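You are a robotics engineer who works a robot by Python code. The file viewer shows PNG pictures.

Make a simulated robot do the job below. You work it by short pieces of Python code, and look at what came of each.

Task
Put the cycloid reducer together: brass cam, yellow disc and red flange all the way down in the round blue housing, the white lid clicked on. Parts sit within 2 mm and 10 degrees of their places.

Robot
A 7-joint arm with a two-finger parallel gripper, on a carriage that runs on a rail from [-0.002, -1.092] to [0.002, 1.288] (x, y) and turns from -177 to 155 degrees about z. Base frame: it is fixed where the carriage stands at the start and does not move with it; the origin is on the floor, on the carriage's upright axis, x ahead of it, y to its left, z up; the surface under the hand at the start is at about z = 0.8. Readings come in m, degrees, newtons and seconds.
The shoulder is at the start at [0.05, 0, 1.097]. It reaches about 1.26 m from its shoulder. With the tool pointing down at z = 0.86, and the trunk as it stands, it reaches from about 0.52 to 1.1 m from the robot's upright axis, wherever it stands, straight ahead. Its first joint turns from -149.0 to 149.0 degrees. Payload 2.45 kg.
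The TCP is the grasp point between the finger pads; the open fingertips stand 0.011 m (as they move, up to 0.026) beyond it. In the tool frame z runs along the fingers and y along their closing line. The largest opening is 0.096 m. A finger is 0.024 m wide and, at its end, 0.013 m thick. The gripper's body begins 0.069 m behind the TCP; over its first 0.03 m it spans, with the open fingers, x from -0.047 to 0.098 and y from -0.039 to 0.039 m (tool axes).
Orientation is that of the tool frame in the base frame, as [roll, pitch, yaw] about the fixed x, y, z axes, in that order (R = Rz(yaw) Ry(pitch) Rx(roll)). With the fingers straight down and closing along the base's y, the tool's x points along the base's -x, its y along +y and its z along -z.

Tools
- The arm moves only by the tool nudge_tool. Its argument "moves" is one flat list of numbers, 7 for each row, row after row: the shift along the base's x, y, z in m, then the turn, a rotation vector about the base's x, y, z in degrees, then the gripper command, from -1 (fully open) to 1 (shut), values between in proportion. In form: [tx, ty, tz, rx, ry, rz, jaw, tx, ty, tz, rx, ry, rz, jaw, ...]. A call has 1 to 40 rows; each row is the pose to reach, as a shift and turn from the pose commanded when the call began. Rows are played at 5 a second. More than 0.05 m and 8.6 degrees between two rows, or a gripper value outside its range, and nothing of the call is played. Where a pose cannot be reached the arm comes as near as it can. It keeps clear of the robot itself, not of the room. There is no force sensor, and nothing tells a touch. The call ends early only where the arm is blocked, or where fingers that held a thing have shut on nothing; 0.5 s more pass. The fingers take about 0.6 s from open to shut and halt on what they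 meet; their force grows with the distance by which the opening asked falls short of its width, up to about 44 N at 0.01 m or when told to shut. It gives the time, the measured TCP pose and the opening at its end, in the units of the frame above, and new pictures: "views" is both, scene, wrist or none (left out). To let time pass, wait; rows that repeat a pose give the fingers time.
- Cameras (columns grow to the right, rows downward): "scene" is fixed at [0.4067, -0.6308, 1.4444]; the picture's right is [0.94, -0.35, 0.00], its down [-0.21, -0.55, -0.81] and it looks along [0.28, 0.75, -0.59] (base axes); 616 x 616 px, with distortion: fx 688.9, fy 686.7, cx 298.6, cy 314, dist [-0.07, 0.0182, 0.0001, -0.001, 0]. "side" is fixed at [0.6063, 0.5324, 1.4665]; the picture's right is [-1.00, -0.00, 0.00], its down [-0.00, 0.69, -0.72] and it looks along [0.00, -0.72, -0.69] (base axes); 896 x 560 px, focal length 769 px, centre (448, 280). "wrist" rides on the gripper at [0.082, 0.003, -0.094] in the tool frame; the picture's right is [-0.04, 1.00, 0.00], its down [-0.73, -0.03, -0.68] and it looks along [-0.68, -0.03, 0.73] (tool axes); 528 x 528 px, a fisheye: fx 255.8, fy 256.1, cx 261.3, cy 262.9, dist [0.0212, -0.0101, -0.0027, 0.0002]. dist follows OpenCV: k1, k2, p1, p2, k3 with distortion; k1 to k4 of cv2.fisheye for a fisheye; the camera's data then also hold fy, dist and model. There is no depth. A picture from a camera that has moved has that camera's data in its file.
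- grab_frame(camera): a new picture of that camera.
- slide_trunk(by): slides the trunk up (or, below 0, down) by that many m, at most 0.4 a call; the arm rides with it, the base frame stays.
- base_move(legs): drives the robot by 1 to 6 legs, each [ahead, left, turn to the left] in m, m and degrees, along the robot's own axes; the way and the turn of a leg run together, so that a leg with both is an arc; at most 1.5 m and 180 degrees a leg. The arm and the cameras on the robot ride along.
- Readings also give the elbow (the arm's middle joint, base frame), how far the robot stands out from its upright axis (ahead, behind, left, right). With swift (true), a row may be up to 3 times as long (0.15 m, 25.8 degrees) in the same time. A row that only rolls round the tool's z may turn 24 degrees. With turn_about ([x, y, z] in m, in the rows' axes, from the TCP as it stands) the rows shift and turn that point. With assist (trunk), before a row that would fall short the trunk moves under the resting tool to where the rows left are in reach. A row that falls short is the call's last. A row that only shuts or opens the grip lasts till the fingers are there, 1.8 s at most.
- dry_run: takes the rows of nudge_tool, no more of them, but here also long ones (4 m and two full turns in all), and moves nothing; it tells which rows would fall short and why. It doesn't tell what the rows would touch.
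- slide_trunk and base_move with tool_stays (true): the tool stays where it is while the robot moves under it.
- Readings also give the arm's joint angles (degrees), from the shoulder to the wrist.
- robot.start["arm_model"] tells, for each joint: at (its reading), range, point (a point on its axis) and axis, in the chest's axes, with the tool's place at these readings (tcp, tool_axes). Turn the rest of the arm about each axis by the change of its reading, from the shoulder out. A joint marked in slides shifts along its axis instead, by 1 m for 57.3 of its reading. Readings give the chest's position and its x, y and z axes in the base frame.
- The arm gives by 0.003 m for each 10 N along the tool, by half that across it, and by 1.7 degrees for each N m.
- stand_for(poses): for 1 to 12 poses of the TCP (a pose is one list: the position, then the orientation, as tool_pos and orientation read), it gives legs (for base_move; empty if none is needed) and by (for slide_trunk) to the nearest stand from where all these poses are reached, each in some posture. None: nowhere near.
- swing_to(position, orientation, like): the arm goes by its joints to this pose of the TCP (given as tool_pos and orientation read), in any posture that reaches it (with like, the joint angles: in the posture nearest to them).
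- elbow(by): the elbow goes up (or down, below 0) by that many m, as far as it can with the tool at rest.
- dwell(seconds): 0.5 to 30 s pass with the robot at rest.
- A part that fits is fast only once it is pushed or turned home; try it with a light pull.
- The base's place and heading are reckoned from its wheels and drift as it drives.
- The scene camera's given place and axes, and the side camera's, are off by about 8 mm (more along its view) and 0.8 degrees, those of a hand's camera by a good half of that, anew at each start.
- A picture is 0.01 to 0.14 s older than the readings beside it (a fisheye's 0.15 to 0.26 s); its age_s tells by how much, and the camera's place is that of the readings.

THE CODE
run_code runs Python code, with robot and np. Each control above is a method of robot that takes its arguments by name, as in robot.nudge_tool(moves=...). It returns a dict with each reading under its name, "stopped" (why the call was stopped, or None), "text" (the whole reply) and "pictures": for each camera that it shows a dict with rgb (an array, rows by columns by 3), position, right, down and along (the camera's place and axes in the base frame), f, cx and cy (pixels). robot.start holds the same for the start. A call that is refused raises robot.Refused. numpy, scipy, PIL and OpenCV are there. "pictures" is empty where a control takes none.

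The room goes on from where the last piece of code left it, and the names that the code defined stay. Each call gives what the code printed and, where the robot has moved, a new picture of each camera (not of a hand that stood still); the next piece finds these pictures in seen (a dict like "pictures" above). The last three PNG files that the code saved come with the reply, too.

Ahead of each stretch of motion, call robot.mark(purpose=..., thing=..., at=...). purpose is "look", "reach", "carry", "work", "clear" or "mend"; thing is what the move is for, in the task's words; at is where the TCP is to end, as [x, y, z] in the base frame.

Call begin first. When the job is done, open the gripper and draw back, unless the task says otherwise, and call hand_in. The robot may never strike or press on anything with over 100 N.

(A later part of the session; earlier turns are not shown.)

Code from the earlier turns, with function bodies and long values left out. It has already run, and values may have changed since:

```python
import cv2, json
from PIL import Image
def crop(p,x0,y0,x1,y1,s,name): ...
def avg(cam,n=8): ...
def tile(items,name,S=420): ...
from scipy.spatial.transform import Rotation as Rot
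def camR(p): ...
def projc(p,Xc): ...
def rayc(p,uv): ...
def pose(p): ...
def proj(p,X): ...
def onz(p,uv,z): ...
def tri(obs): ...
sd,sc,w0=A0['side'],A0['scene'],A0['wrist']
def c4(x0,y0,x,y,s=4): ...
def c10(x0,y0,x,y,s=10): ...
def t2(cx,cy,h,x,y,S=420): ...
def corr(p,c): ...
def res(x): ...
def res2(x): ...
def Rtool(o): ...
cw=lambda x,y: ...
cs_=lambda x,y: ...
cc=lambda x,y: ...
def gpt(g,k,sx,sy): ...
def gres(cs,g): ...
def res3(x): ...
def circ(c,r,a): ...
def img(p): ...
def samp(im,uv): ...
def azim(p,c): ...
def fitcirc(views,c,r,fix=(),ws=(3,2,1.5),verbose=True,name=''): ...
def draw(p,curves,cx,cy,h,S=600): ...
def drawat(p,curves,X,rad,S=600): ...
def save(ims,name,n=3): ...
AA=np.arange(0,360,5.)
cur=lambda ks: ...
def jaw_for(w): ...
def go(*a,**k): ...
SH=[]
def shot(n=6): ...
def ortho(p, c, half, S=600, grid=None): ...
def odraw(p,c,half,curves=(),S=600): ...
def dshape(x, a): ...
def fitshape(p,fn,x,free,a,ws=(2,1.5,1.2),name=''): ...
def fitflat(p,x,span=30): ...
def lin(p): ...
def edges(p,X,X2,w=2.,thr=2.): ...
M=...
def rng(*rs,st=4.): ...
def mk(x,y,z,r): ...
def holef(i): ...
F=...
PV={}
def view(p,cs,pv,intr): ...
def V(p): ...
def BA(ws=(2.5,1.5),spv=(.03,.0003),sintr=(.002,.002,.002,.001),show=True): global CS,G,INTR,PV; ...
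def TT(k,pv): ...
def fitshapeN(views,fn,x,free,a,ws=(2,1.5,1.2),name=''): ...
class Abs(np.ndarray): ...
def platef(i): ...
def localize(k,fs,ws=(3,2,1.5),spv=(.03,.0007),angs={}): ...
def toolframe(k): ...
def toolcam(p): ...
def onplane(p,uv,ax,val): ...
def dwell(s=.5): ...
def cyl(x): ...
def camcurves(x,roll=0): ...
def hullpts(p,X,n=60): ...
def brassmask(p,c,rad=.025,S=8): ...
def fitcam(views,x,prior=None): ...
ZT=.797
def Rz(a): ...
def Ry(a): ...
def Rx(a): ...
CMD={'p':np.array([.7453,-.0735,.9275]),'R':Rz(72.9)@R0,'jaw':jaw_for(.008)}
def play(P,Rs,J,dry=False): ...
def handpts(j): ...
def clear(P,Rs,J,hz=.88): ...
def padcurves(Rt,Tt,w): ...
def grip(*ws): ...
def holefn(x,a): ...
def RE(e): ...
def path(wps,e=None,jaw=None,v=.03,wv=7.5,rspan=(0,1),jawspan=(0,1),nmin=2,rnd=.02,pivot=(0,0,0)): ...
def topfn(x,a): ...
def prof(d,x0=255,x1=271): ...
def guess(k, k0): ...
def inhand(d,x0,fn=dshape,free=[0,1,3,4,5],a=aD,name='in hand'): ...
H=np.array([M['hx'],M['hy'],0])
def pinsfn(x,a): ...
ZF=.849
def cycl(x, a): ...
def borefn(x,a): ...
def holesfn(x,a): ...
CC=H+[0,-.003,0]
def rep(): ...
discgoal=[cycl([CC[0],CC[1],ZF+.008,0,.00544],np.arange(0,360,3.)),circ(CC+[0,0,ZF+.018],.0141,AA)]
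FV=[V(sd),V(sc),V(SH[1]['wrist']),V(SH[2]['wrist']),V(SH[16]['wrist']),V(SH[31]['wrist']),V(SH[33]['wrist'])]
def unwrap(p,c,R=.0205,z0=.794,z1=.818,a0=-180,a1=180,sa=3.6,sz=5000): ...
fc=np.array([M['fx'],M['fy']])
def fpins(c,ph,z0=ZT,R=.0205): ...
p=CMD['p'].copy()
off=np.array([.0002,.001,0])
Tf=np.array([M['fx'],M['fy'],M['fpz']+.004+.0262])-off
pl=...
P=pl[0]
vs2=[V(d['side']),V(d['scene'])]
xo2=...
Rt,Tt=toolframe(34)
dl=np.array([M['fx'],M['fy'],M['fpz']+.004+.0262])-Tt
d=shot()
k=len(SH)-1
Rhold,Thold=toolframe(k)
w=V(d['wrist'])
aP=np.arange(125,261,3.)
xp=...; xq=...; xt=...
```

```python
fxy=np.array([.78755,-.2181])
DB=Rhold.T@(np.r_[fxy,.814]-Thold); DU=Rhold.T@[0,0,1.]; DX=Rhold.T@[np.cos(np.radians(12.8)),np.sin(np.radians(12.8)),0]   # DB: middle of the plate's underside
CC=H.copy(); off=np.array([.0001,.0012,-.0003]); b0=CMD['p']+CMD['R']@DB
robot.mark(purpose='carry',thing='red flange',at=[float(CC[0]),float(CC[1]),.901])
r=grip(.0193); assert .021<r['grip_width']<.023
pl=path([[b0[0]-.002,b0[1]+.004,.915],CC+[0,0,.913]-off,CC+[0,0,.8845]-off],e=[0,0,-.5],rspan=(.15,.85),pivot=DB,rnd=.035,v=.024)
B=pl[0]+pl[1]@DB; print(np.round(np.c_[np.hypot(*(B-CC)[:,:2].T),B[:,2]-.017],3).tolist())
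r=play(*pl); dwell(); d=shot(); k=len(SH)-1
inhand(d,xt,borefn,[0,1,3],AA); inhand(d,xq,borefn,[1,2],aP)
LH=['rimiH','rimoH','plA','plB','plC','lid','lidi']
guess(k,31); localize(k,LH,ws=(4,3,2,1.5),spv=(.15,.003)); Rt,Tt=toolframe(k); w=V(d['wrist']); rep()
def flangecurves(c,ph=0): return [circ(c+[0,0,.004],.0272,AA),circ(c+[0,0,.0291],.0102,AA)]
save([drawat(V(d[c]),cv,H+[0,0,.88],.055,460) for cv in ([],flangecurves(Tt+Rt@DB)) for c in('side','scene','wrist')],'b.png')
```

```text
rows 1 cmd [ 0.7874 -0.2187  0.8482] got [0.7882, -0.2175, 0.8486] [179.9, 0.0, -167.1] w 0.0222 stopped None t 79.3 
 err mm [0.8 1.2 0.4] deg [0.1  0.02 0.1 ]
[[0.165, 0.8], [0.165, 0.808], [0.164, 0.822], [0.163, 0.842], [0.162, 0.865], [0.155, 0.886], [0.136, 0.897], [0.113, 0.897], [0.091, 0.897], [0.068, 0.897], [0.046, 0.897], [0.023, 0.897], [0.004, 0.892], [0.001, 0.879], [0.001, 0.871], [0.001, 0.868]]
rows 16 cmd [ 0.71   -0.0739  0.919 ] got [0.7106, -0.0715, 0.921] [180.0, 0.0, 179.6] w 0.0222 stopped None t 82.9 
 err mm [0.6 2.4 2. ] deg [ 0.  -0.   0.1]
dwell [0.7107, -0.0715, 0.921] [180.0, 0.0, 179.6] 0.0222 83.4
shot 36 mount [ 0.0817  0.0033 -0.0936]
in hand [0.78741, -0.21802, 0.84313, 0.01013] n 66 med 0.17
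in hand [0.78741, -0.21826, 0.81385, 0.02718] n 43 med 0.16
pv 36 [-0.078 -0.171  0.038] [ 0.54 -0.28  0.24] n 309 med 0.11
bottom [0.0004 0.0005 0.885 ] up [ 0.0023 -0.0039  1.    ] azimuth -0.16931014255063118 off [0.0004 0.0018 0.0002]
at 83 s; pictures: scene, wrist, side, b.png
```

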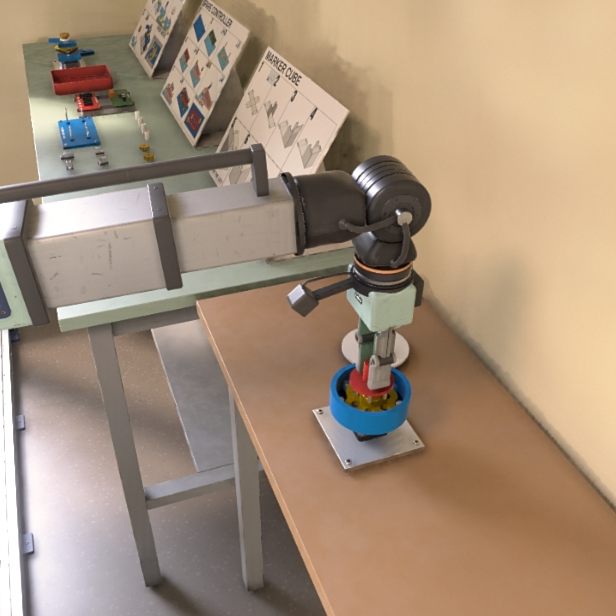

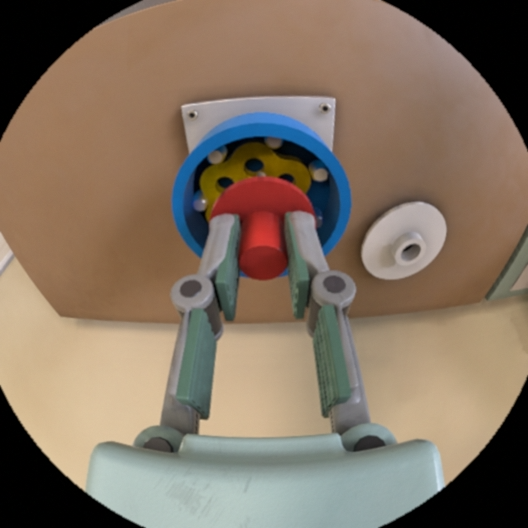

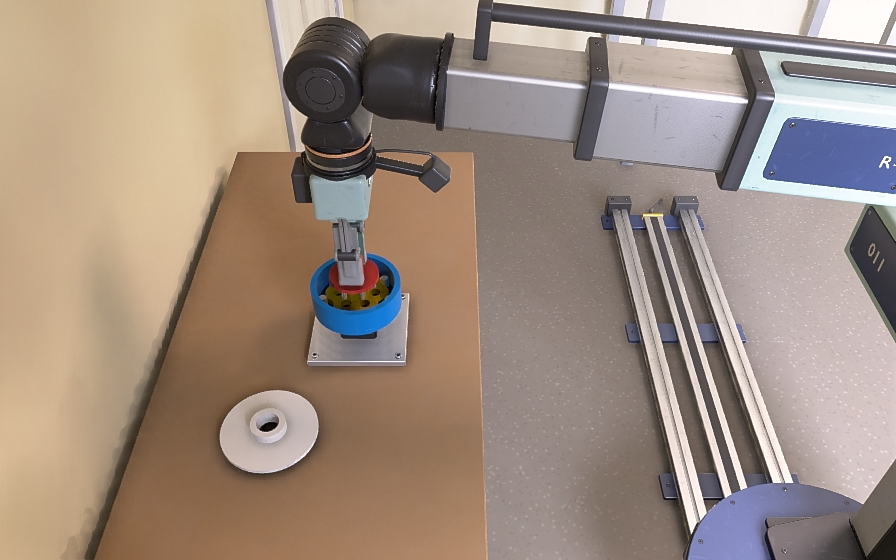

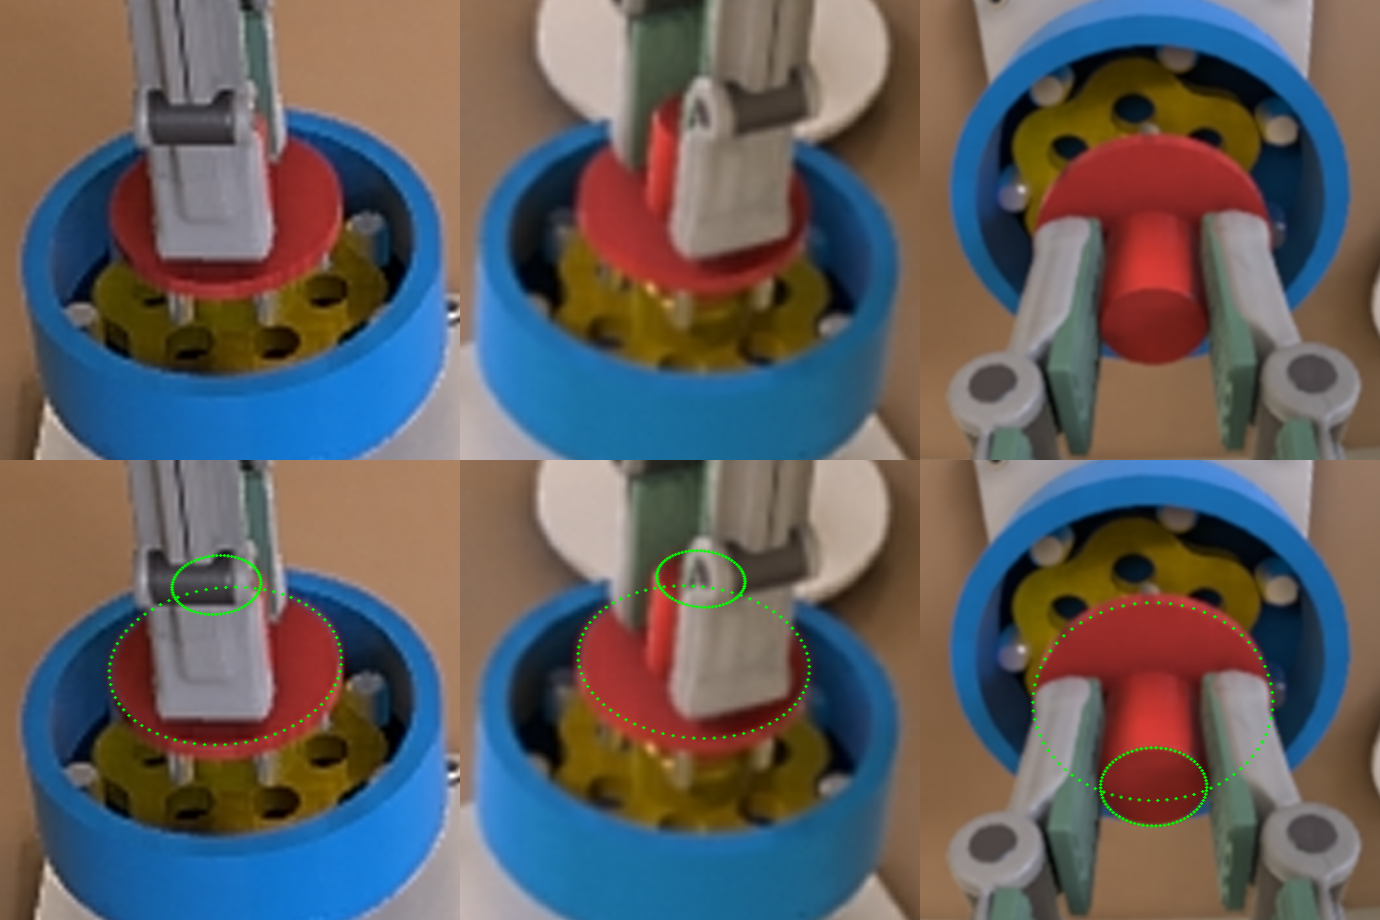

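```python
off=Tt+Rt@DB-(CMD['p']+CMD['R']@DB)+[0,.0002,0]
r=go([CC+[0,0,.8825]-off,CC+[0,0,.8745]-off],pivot=DB,v=.004,rnd=.001); d=shot(); k=len(SH)-1
xi=inhand(d,xt,borefn,[0,1,3],AA); guess(k,k-1); localize(k,LH,ws=(4,2,1.5),spv=(.15,.003)); Rt,Tt=toolframe(k); rep()
if (Tt+Rt@DB)[2]<.876 and np.abs(xi[:2]-xt[:2]).max()<.0004:
    r=go([CC+[0,0,.866]-off],pivot=DB,v=.004); dwell(); d=shot(); k=len(SH)-1
    xi=inhand(d,xt,borefn,[0,1,3],AA); guess(k,k-1); localize(k,LH,ws=(4,2,1.5),spv=(.15,.003)); Rt,Tt=toolframe(k); rep()
save([drawat(V(d[c]),cv,H+[0,0,.875],.055,460) for cv in ([],flangecurves(H+[0,0,.867])) for c in('side','scene','wrist')],'b.png')
```

```text
rows 4 cmd [ 0.7096 -0.0746  0.9084] got [0.7106, -0.0737, 0.9096] [180.0, 0.0, 179.6] w 0.0222 stopped None t 84.4 
 err mm [1.  0.9 1.2] deg [ 0.  -0.   0.1]
shot 37 mount [ 0.0813  0.004  -0.095 ]
in hand [0.78739, -0.21808, 0.84313, 0.0101] n 68 med 0.12
pv 37 [-0.065 -0.141  0.133] [-0.05  0.41  0.93] n 309 med 0.11
bottom [ 0.     -0.0004  0.8757] up [ 0.003  -0.0041  1.    ] azimuth -0.1763271955003791 off [0.0005 0.0015 0.0015]
rows 3 cmd [ 0.7096 -0.0746  0.8999] got [0.71, -0.0728, 0.9028] [180.0, 0.1, 179.6] w 0.0222 stopped None t 85.2 
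 err mm [0.4 1.8 2.9] deg [-0.  -0.1  0.1]
dwell [0.71, -0.0728, 0.9028] [180.0, 0.1, 179.6] 0.0222 85.7
shot 38 mount [ 0.0808  0.0036 -0.0945]
in hand [0.7874, -0.21805, 0.84313, 0.0101] n 70 med 0.19
pv 38 [-0.076 -0.056 -0.047] [-0.18 -0.28  0.21] n 305 med 0.11
bottom [ 0.     -0.0004  0.8678] up [ 0.0017 -0.0036  1.    ] azimuth -0.1778363815897371 off [0.0004 0.0016 0.0021]
at 86 s; pictures: scene, wrist, side, b.png
```

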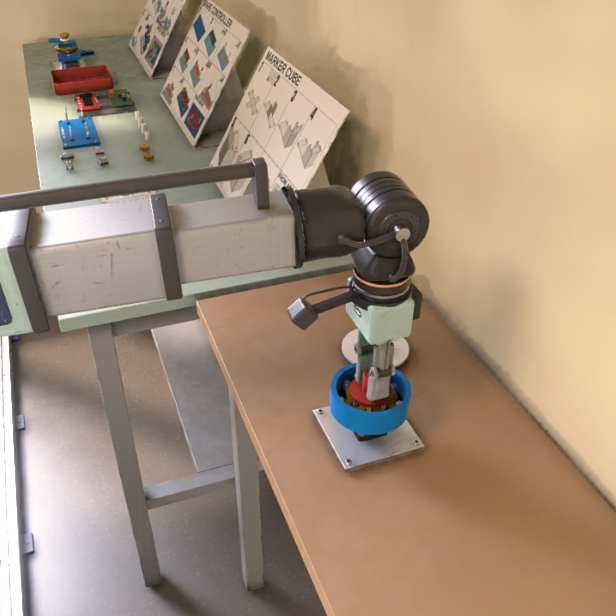

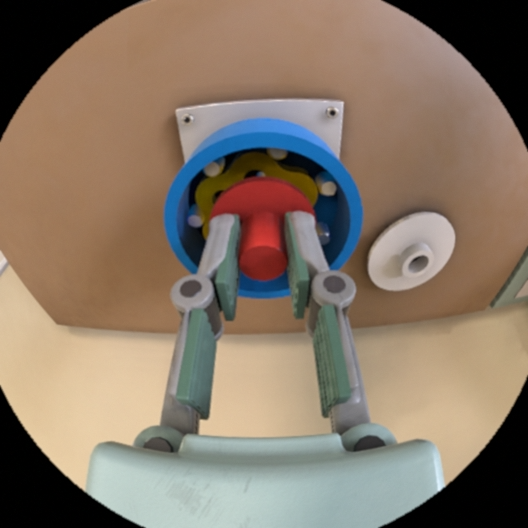

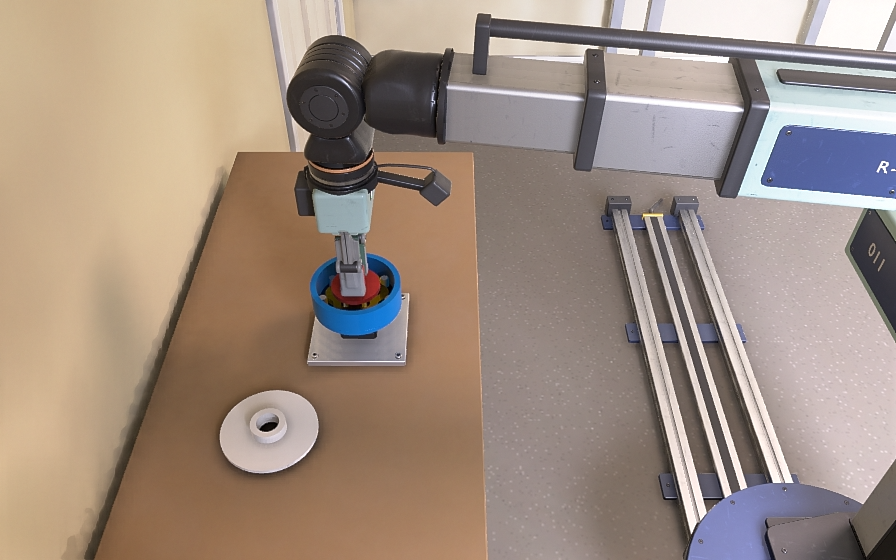

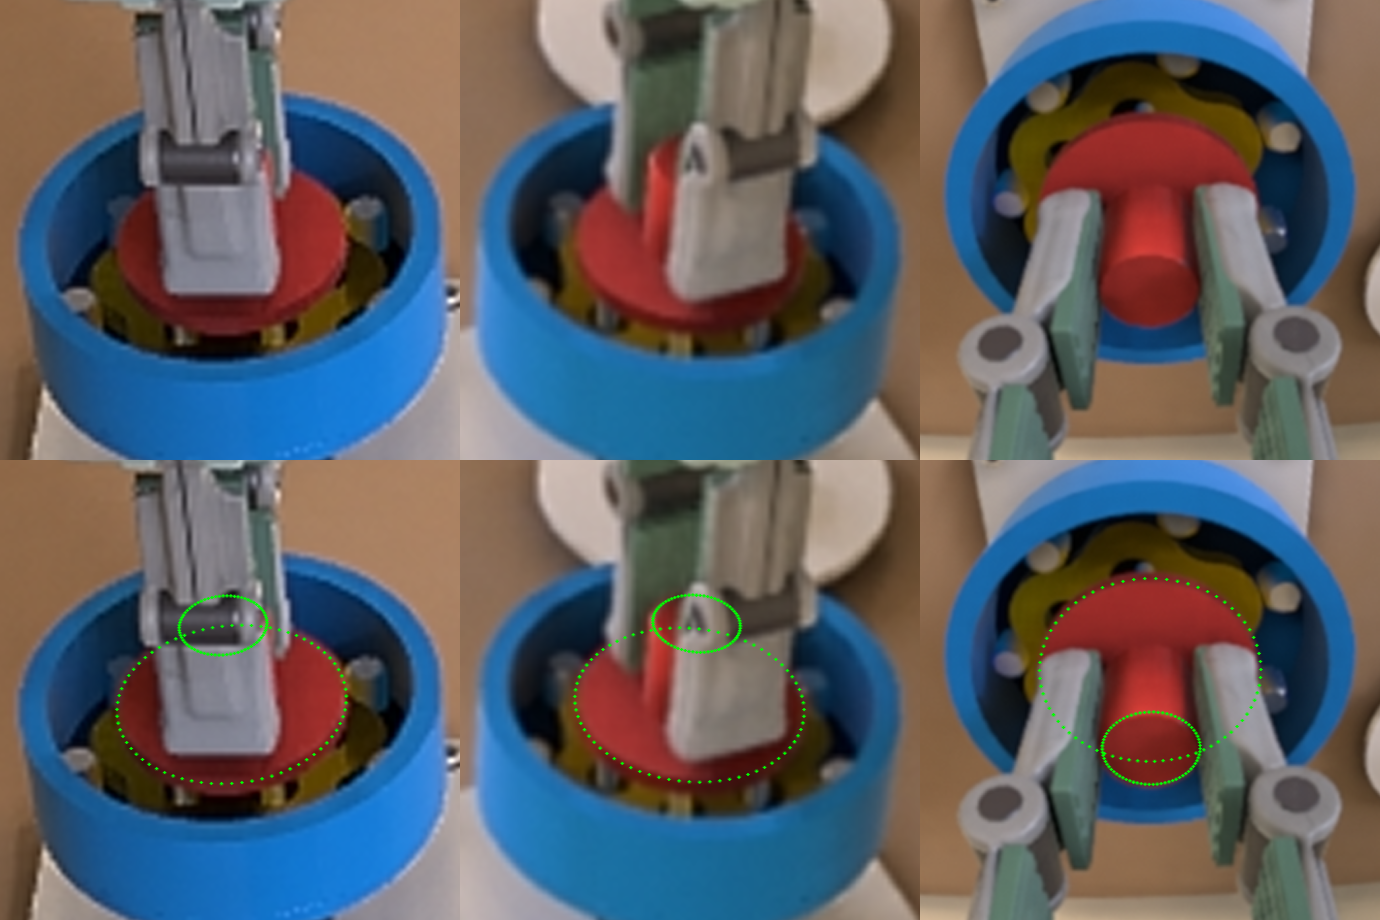

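```python
p=CMD['p'].copy()
robot.mark(purpose='clear',thing='red flange',at=[float(p[0]),float(p[1]),.94])
r=grip(.032)
off=np.array([.0003,.0016,0]); Tl=np.array([M['lx'],M['ly'],M['lz']+.0018+.026])-off
pl=path([p+[0,0,.052],[Tl[0],Tl[1],.925],Tl],e=[0,0,0],jaw=jaw_for(.054),jawspan=(.15,.5),rnd=.028,v=.03)
P=pl[0]; print(np.round(P[:6],4).tolist()); clear(P[4:],pl[1][4:],pl[2][4:],hz=.897)
robot.mark(purpose='reach',thing='white lid',at=[float(v) for v in Tl])
r=play(*pl); dwell(); d=shot(); k=len(SH)-1
guess(k,36); w=V(d['wrist'])
Image.fromarray(draw(w,[platef(i)(M,np.arange(-55,56,3.)) for i in range(4)]+[F[f][0](M,AA) for f in ('lid','lidh','lidi','rimo')],240,240,230,1100)).save('a.png')
vs2=[V(d['side']),V(d['scene'])]
fitcirc([(v,[(70,140),(220,290)]) for v in vs2],H+[0,0,.8715],.0272,name='flange plate',ws=(2,1.5)); fitcirc([(v,(0,360)) for v in vs2],H+[0,0,.8965],.0103,name='flange top',ws=(1.5,1.2))
L0=np.array([M['lx'],M['ly'],.805])
save([drawat(v,flangecurves(H+[0,0,.8673]),H+[0,0,.875],.055,600) for v in vs2]+[drawat(V(SH[kk]['wrist']),[circ([*L0[:2],z],r_,AA) for z,r_ in((.8072,.05),(.8032,.05),(ZT,.043))],L0,.065,600) for kk in(22,24)],'b.png',2)
```

```text
rows 1 cmd [ 0.7096 -0.0746  0.8999] got [0.7106, -0.0739, 0.9019] [-179.9, 0.1, 179.6] w 0.0316 stopped None t 86.5 
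 err mm [1.  0.7 2. ] deg [-0.1 -0.1  0.1]
[[0.7096, -0.0746, 0.9039], [0.7096, -0.0746, 0.9158], [0.7102, -0.0735, 0.9356], [0.7203, -0.0554, 0.9482], [0.7336, -0.0313, 0.944], [0.7468, -0.0072, 0.9396]]
{'wall': 102.8, 'bench': 12.0, 'housing': 12.3, 'flange': 122.1, 'lid': 1.0, 'disc': 88.0}
rows 14 cmd [0.7911 0.0728 0.835 ] got [0.7901, 0.0731, 0.8358] [-179.9, 0.0, -180.0] w 0.0542 stopped None t 89.8 
 err mm [-1.   0.3  0.8] deg [-0.1 -0.   0. ]
dwell [0.79, 0.0732, 0.8358] [-179.9, 0.0, -180.0] 0.0542 90.3
shot 39 mount [ 0.0806  0.0051 -0.0944]
flange plate [710.5  -73.14 871.74  26.9 ] n 57 med 0.1
flange top [710.74 -72.6  896.06  10.23] n 135 med 0.2
at 90 s; pictures: scene, wrist, side, a.png, b.png
```

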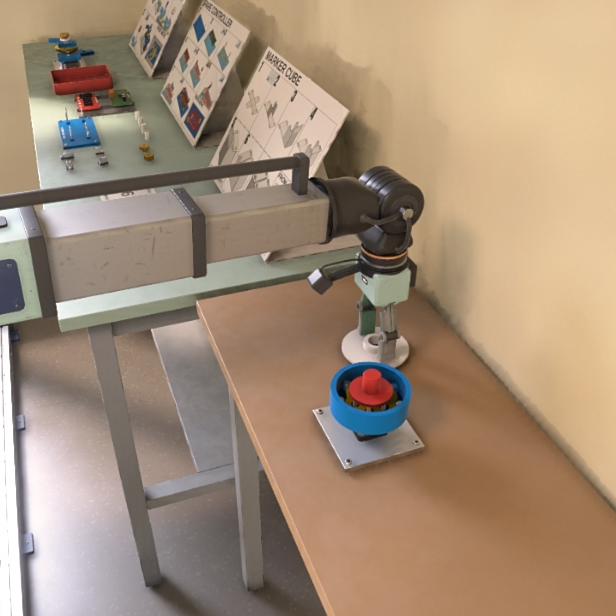

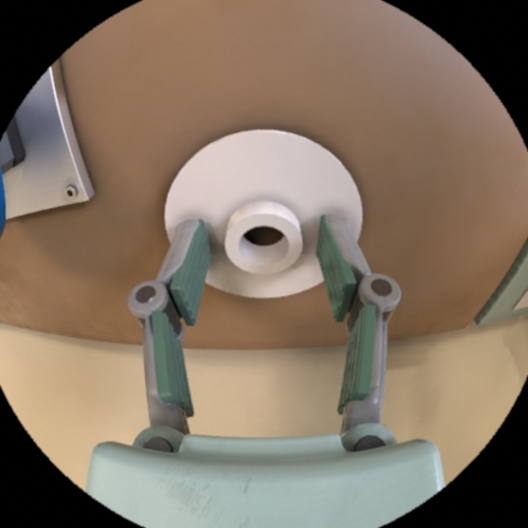

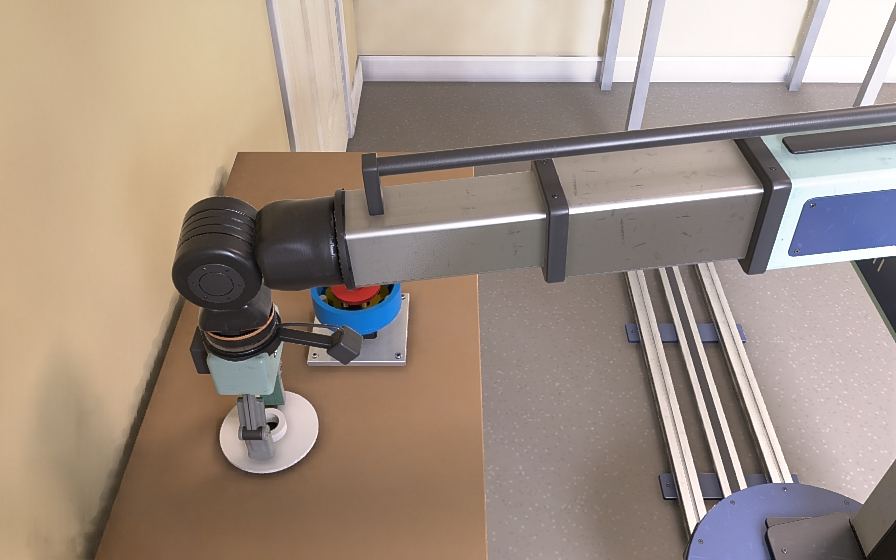

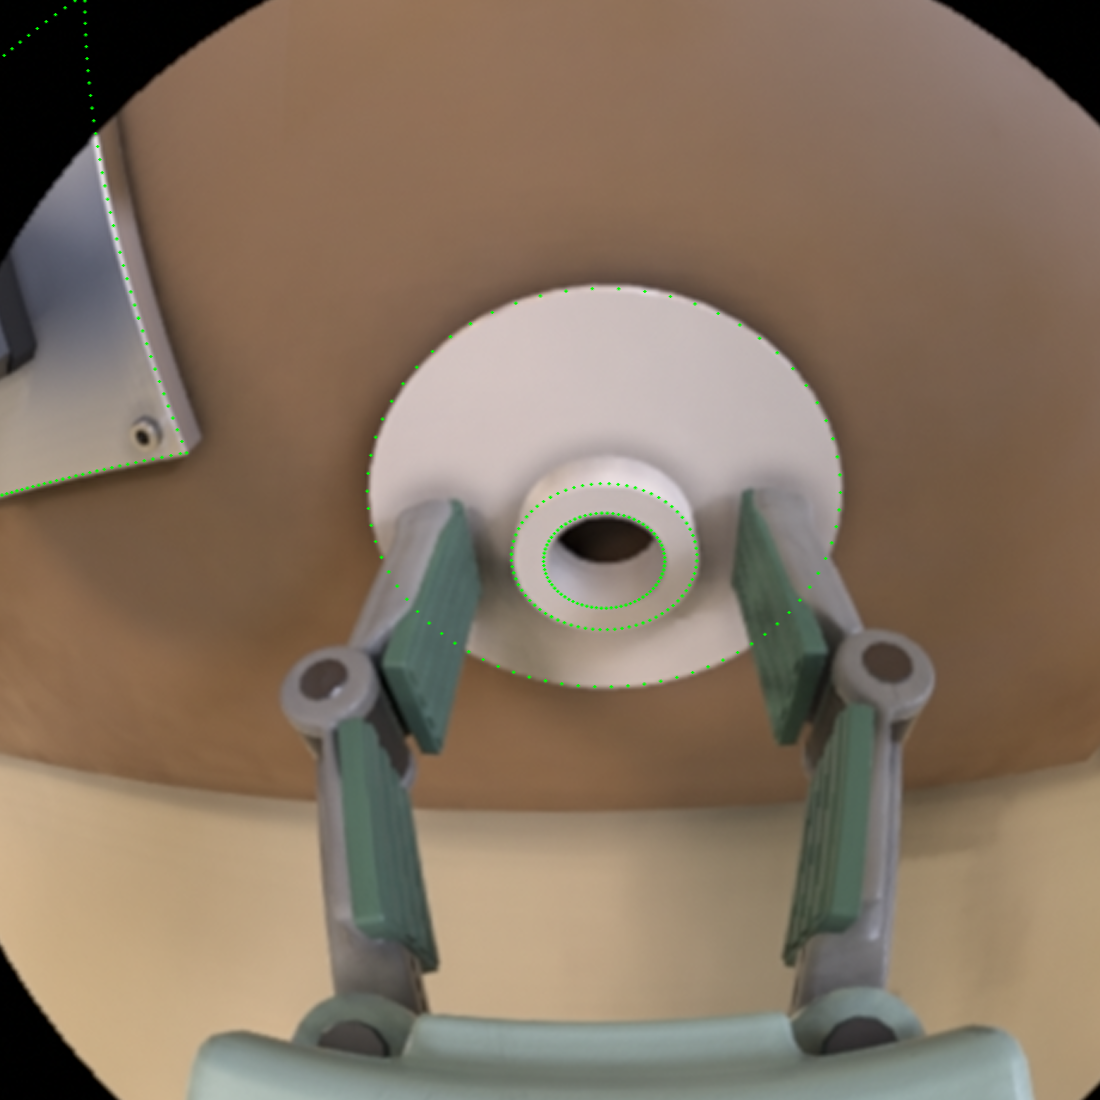

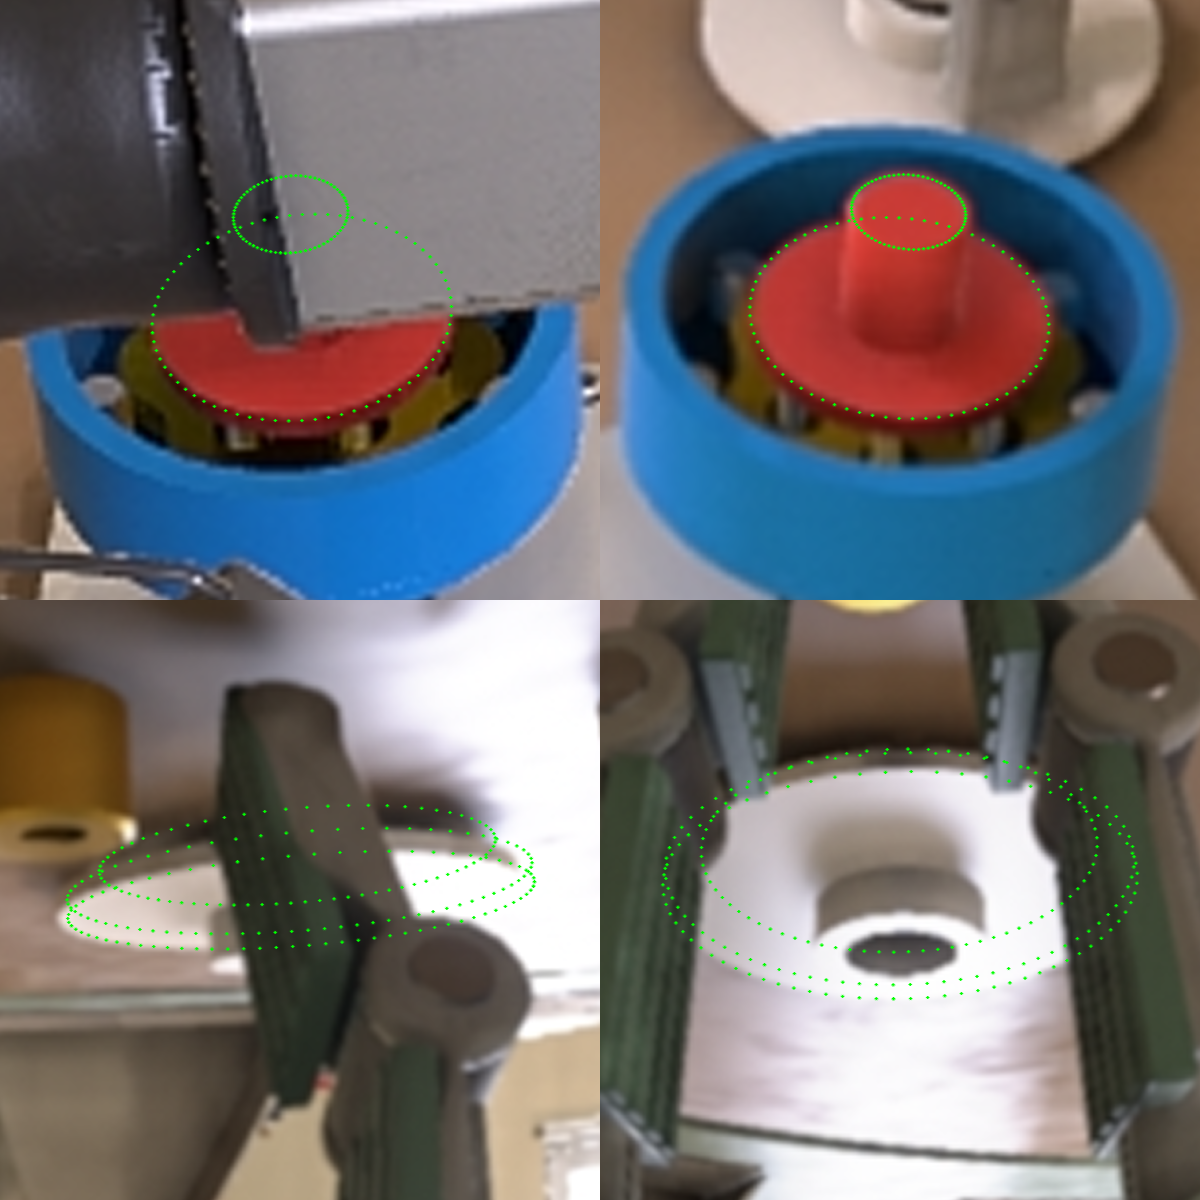

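```python
F['plL0']=(platef(0),np.arange(0,53,3.).view(Abs)); F['lidL']=(F['lid'][0],rng((70,108),(150,211),(252,290),st=3))
localize(39,['pl+y','plL0','lidL','lidh','lidi'],ws=(2,1.5),spv=(.15,.003)); Rt,Tt=toolframe(39); dl=np.array([M['lx'],M['ly'],M['lz']+.0018+.026])-Tt; print('off',Tt-CMD['p'],'to go',dl,np.degrees(Rot.from_matrix(Rt@CMD['R'].T).as_rotvec()))
assert np.abs(dl).max()<.0012
r=grip(.041,.0315); dwell(); d=shot(); k=len(SH)-1; kL=k
PV[k]=PV[39].copy(); PV[k][3:]+=SH[39]['wrist']['position']-d['wrist']['position']
Rhold,Thold=toolframe(k); w=V(d['wrist'])
xl=fitshapeN([w],borefn,[M['lx'],M['ly'],M['lhz'],M['lir']],[0,1,3],AA,name='lid bore')
aL=np.r_[np.arange(-18,19,2.),np.arange(80,281,4.)]
xe=fitshapeN([w],borefn,[M['lx'],M['ly'],M['lz'],M['lr']],[0,1,3],aL,name='lid edge')
assert .035<r['grip_width']<.038
DB=Rhold.T@(np.array([xl[0],xl[1],M['lz']])-Thold); DU=Rhold.T@[0,0,1.]; DX=Rhold.T@[1.,0,0]   # DB: middle of the plate's top
off=np.array([.0003,.0014,-.0003]); b0=CMD['p']+CMD['R']@DB
robot.mark(purpose='carry',thing='white lid',at=[float(H[0]),float(H[1]),.907])
pl=path([[b0[0]-.002,b0[1]-.003,.926],CC+[0,0,.923]-off,CC+[0,0,.909]-off],pivot=DB,rnd=.035,v=.024)
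B=pl[0]+pl[1]@DB; print(np.round(np.c_[np.hypot(*(B-CC)[:,:2].T),B[:,2]-.0102],3).tolist())
r=play(*pl); dwell(); d=shot(); k=len(SH)-1
inhand(d,xl,borefn,[0,1,3],AA); inhand(d,xe,borefn,[0,1,3],aL)
guess(k,36); w=V(d['wrist'])
Image.fromarray(draw(w,[platef(i)(M,np.arange(-55,56,3.)) for i in range(4)]+[F[f][0](M,AA) for f in ('rimo','rimi')]+[circ(H+[0,0,.843],.05,AA)],264,220,150,1000)).save('a.png')
save([drawat(V(d[c]),[],H+[0,0,.89],.07,600) for c in('side','scene')],'b.png')
```

```text
pv 39 [-0.067 -0.097  0.   ] [ 0.54 -0.15  0.68] n 143 med 0.1
off [-0.0002  0.0014  0.0004] to go [ 0.0005  0.0002 -0.0004] [-0.3234 -0.0809  0.0489]
rows 2 cmd [0.7911 0.0728 0.835 ] got [0.79, 0.0732, 0.836] [-179.9, 0.0, -180.0] w 0.0355 stopped None t 91.0 
 err mm [-1.1  0.4  1. ] deg [-0.1 -0.   0. ]
dwell [0.79, 0.0732, 0.836] [-179.9, 0.0, -180.0] 0.0355 91.5
shot 40 mount [ 0.0806  0.005  -0.0943]
lid bore [0.79127, 0.07416, 0.81802, 0.01173] n 67 med 0.12
lid edge [0.79114, 0.07413, 0.80716, 0.04982] n 57 med 0.11
[[0.167, 0.8], [0.166, 0.808], [0.166, 0.823], [0.165, 0.844], [0.164, 0.867], [0.163, 0.89], [0.151, 0.91], [0.128, 0.915], [0.105, 0.915], [0.081, 0.914], [0.058, 0.914], [0.034, 0.914], [0.014, 0.913], [0.0, 0.911], [0.001, 0.902], [0.001, 0.899]]
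rows 16 cmd [ 0.7096 -0.0741  0.9375] got [0.7101, -0.0751, 0.9385] [-179.9, 0.0, -180.0] w 0.0355 stopped None t 95.1 
 err mm [ 0.5 -1.   1. ] deg [-0.1 -0.   0. ]
dwell [0.71, -0.0749, 0.9386] [-179.9, 0.0, -180.0] 0.0355 95.6
shot 41 mount [ 0.0801  0.0069 -0.0954]
in hand [0.79131, 0.07417, 0.81802, 0.01174] n 65 med 0.14
in hand [0.79116, 0.07413, 0.80716, 0.04983] n 55 med 0.1
at 96 s; pictures: scene, wrist, side, a.png, b.png
```

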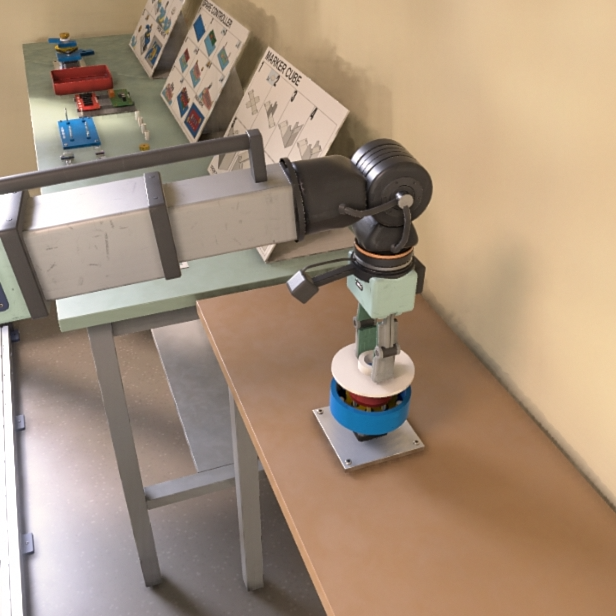

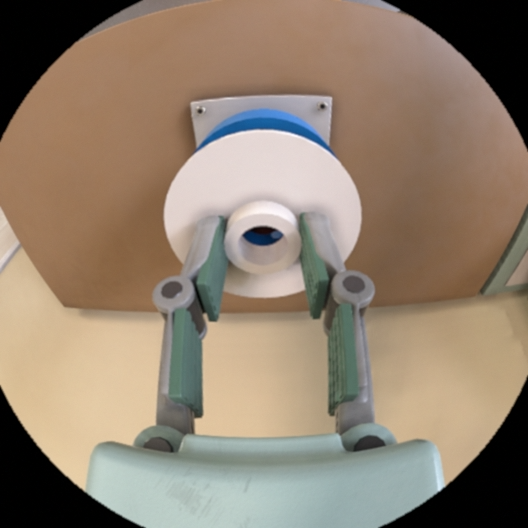

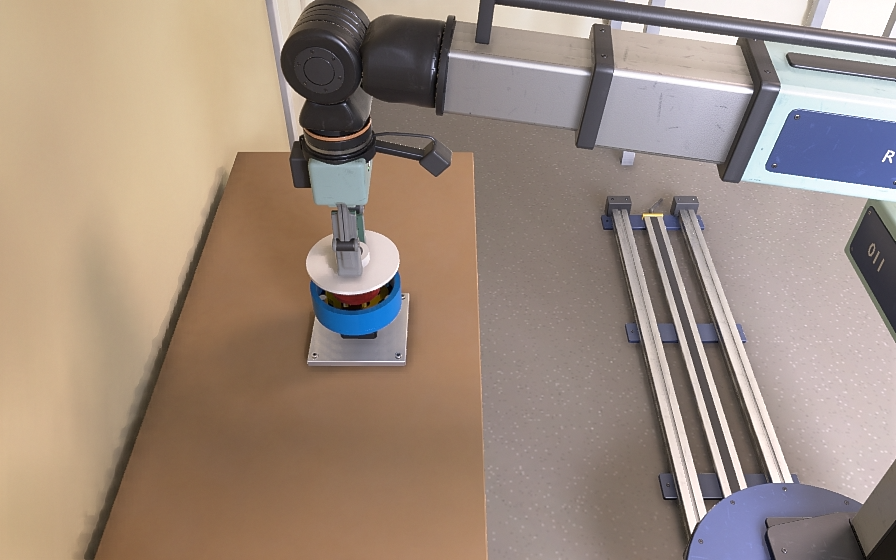

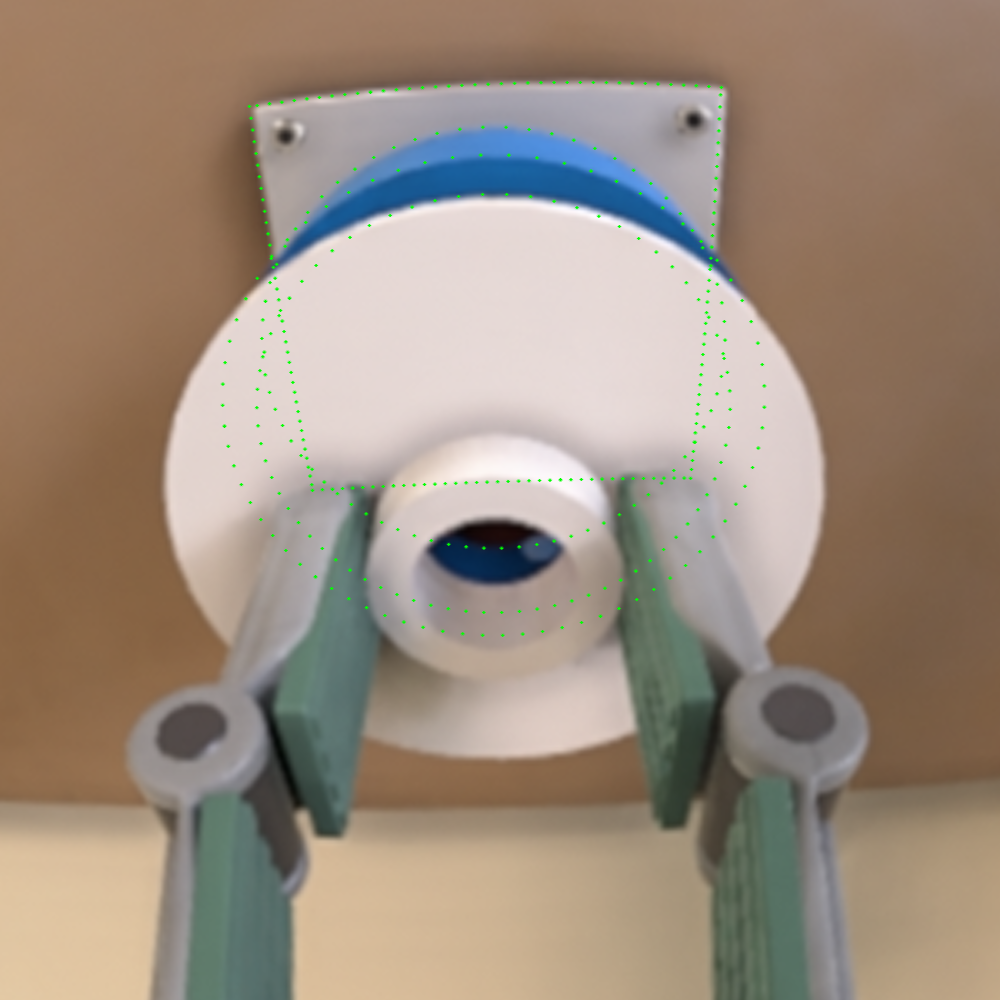

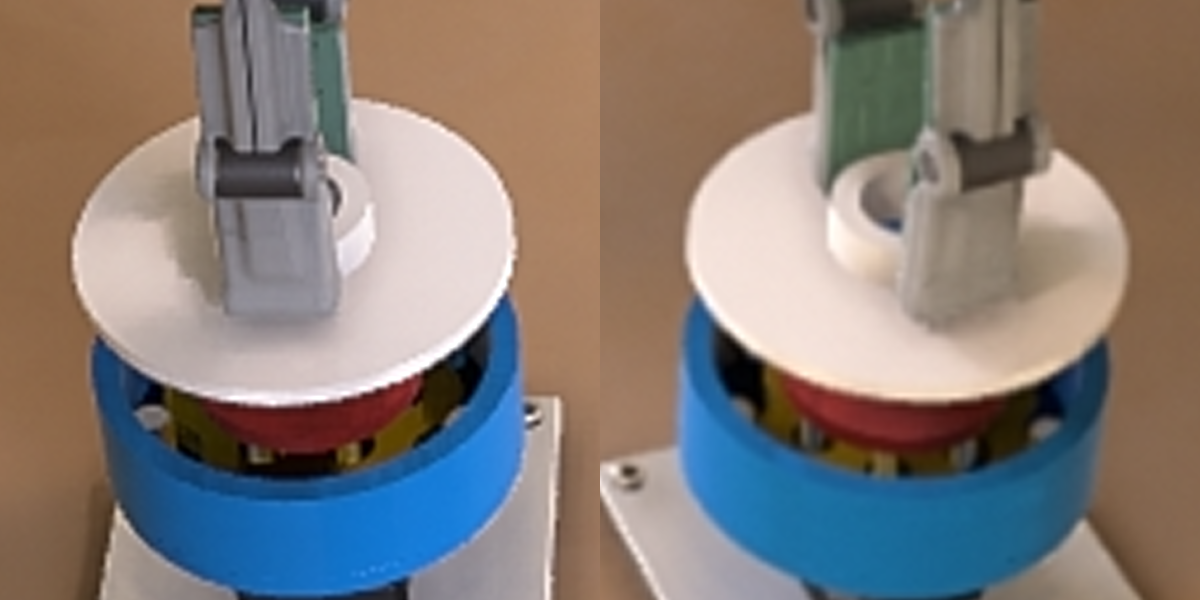

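```python
hb_=fitcirc([(V(SH[kk]['wrist']),(-50,51)) for kk in(31,36,38)],H+[0,0,.843],.05,fix=(0,1,3),name='housing bottom'); M['hbz']=hb_[2]
F['hbot']=(mk('hx','hy','hbz','ro'),rng((-50,51),st=3)); F['rimoN']=(F['rimo'][0],rng((-42,43),st=2))
F['plB2']=(platef(1),np.arange(16,53,2.).view(Abs)); F['plC2']=(platef(3),np.arange(-53,-16,2.).view(Abs))
LL=['hbot','plA','plB2','plC2']
def lidfix(d,c,name='lid (fixed cams)'): return fitcirc([(V(d[cm]),[(85,150),(210,276)]) for cm in('side','scene')],c,.0499,fix=(3,),name=name,ws=(3,2,1.5))
ref=lidfix(SH[0],[M['lx'],M['ly'],M['lz']],'start ref'); print((ref[:3]-[M['lx'],M['ly'],M['lz']])*1000)
localize(41,LL+['rimoN'],ws=(2,1.5),spv=(.15,.003)); Rt,Tt=toolframe(41); rep()
x_=lidfix(SH[41],Tt+Rt@DB); print((x_[:3]-H)*1000)
fitcirc([(V(SH[0][cm]),[(85,150),(210,276)]) for cm in('side','scene')],H+[0,0,.875],.05,fix=(3,),name='rim ref')
```

```text
housing bottom [710.27 -72.76 843.5   50.  ] n 78 med 0.1
start ref [791.38  74.35 807.1   49.9 ] n 68 med 0.05
[ 0.0152 -0.0605 -0.0605]
pv 41 [-0.097 -0.187  0.053] [-1.48 -1.11 -1.07] n 139 med 0.1
bottom [-0.0003 -0.0005  0.9093] up [-0.0029  0.0021  1.    ] azimuth 0.06137824140369617 off [-0.0001  0.001   0.    ]
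lid (fixed cams) [710.2  -73.63 909.3   49.9 ] n 67 med 0.06
[ -0.0723  -0.8707 909.3035]
rim ref [710.27 -72.74 875.09  50.  ] n 66 med 0.09
at 96 s; pictures: none, as the robot has not moved
```

```python
cur_=(Tt+Rt@DB+x_[:3])/2; off=cur_-(CMD['p']+CMD['R']@DB)
def lidcheck(zguess=None):
    global d,k,Rt,Tt,x_,xi
    d=shot(); k=len(SH)-1; xi=inhand(d,xe,borefn,[0,1,2],aL)
    guess(k,k-1)
    if zguess is not None: PV[k][5]+=zguess
    localize(k,LL,ws=(4,3,2,1.5),spv=(.15,.003)); Rt,Tt=toolframe(k); rep()
    x_=lidfix(d,Tt+Rt@DB+[0,0,xi[2]-xe[2]]); print(' lid - housing',np.round((x_[:3]-H)*1000,2))
    save([drawat(V(d[c]),[],H+[0,0,.875],.062,460) for c in('side','scene','wrist')],'b.png')
r=go([CC+[0,0,.9065]-off,CC+[0,0,.8875]-off],pivot=DB,v=.006,rnd=.001); dwell(); lidcheck()
```

```text
rows 5 cmd [ 0.7098 -0.0734  0.9156] got [0.7098, -0.0724, 0.9161] [-179.9, 0.0, -180.0] w 0.0355 stopped None t 96.9 
 err mm [0.  1.  0.5] deg [-0.1 -0.   0. ]
dwell [0.7097, -0.0724, 0.9162] [-179.9, 0.0, -180.0] 0.0355 97.4
shot 42 mount [ 0.0795  0.0031 -0.095 ]
in hand [0.79116, 0.07413, 0.80719, 0.04982] n 55 med 0.1
pv 42 [-0.04  -0.095  0.029] [-1.13  1.1  -0.46] n 97 med 0.09
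bottom [0.0002 0.0003 0.8871] up [-0.0009  0.0013  1.    ] azimuth -0.009428170497856653 off [ 0.0003  0.0012 -0.0004]
lid (fixed cams) [710.58 -72.59 887.26  49.9 ] n 67 med 0.05
 lid - housing [  0.31   0.17 887.26]
at 97 s; pictures: scene, wrist, side, b.png
```

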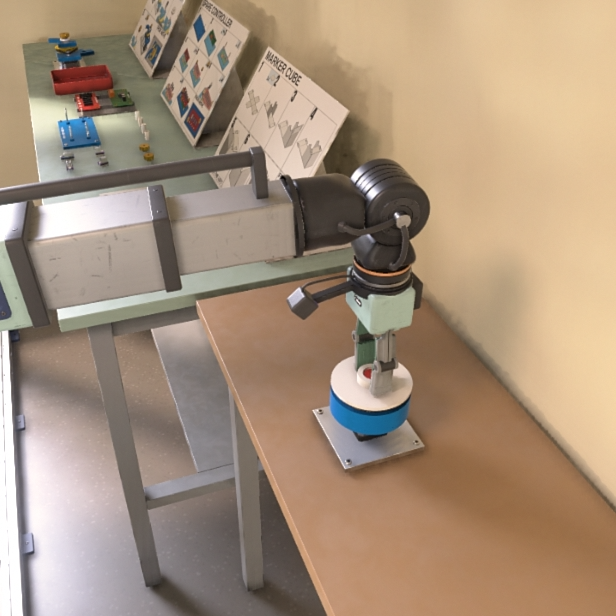

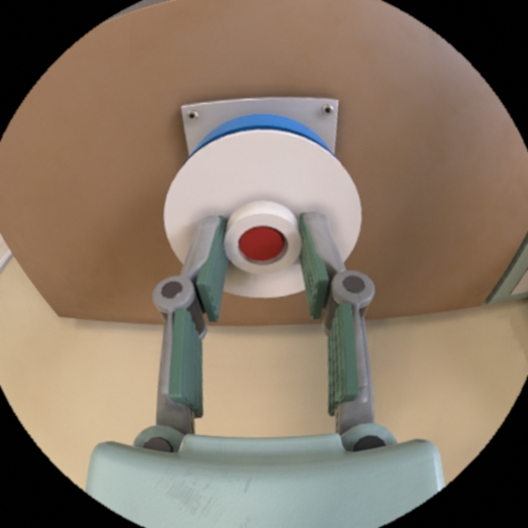

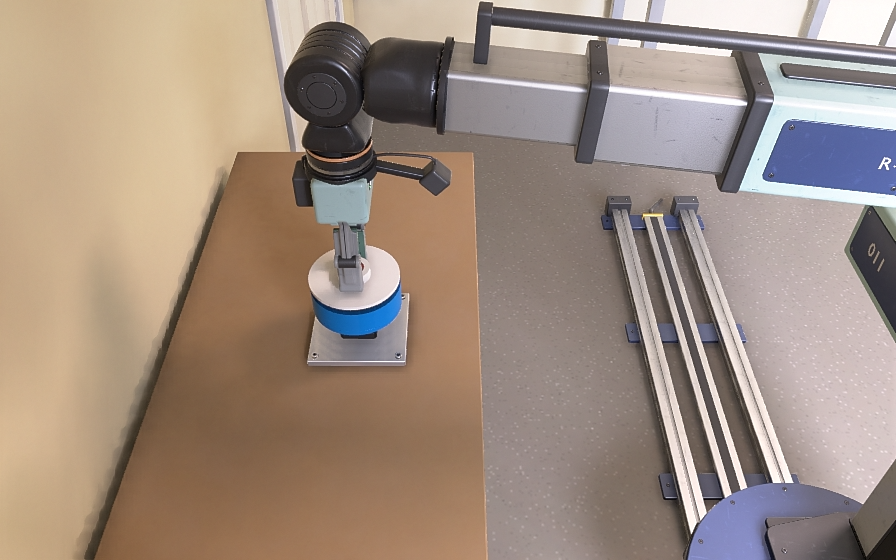

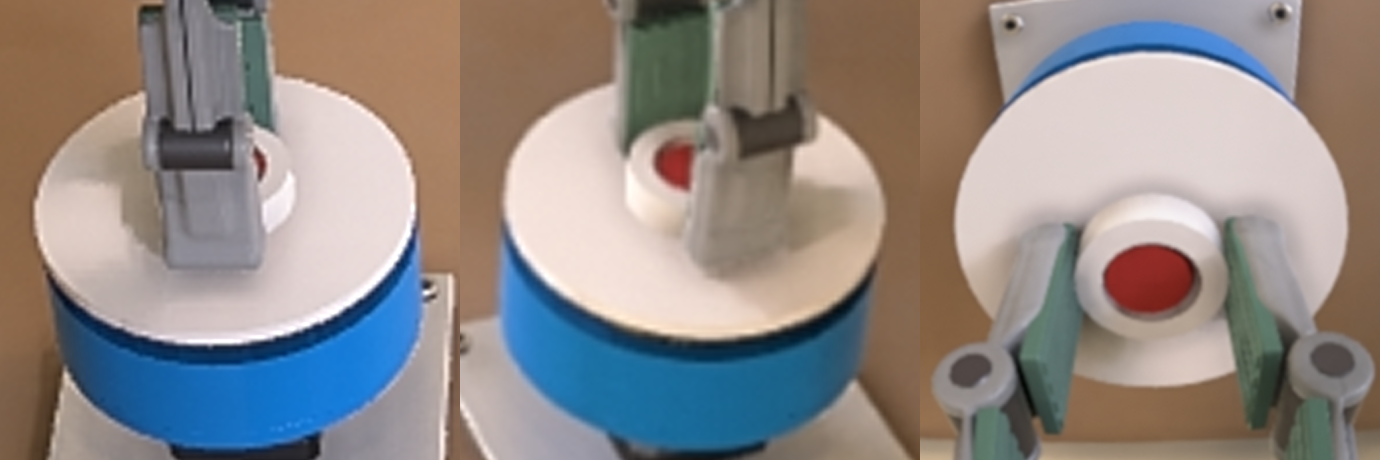

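```python
cur_=(Tt+Rt@DB+x_[:3])/2; off=cur_-(CMD['p']+CMD['R']@DB)
robot.mark(purpose='work',thing='white lid',at=[float(H[0]),float(H[1]),.906])
r=go([CC+[0,0,.886]-off,CC+[0,0,.8725]-off],pivot=DB,v=.003,rnd=.0005); dwell(); lidcheck(zguess=r['tool_pos'][2]-CMD['p'][2]-.001)
```

```text
rows 7 cmd [ 0.7095 -0.0736  0.901 ] got [0.7098, -0.0734, 0.9079] [-180.0, 0.1, -179.9] w 0.0355 stopped None t 98.9 
 err mm [0.3 0.2 6.9] deg [ 0.  -0.1  0.1]
dwell [0.7098, -0.0734, 0.9079] [-179.9, 0.1, -179.9] 0.0355 99.4
shot 43 mount [ 0.08    0.0042 -0.0943]
in hand [0.79102, 0.07409, 0.80757, 0.04982] n 60 med 0.12
pv 43 [-0.03  -0.022  0.066] [-1.1   0.4   0.09] n 98 med 0.08
bottom [-0.0001 -0.0001  0.8787] up [-0.0017 -0.0025  1.    ] azimuth -0.03845062510220596 off [0.0002 0.0009 0.0059]
lid (fixed cams) [710.26 -72.95 879.11  49.9 ] n 67 med 0.06
 lid - housing [ -0.02  -0.18 879.11]
at 99 s; pictures: scene, wrist, side, b.png
```

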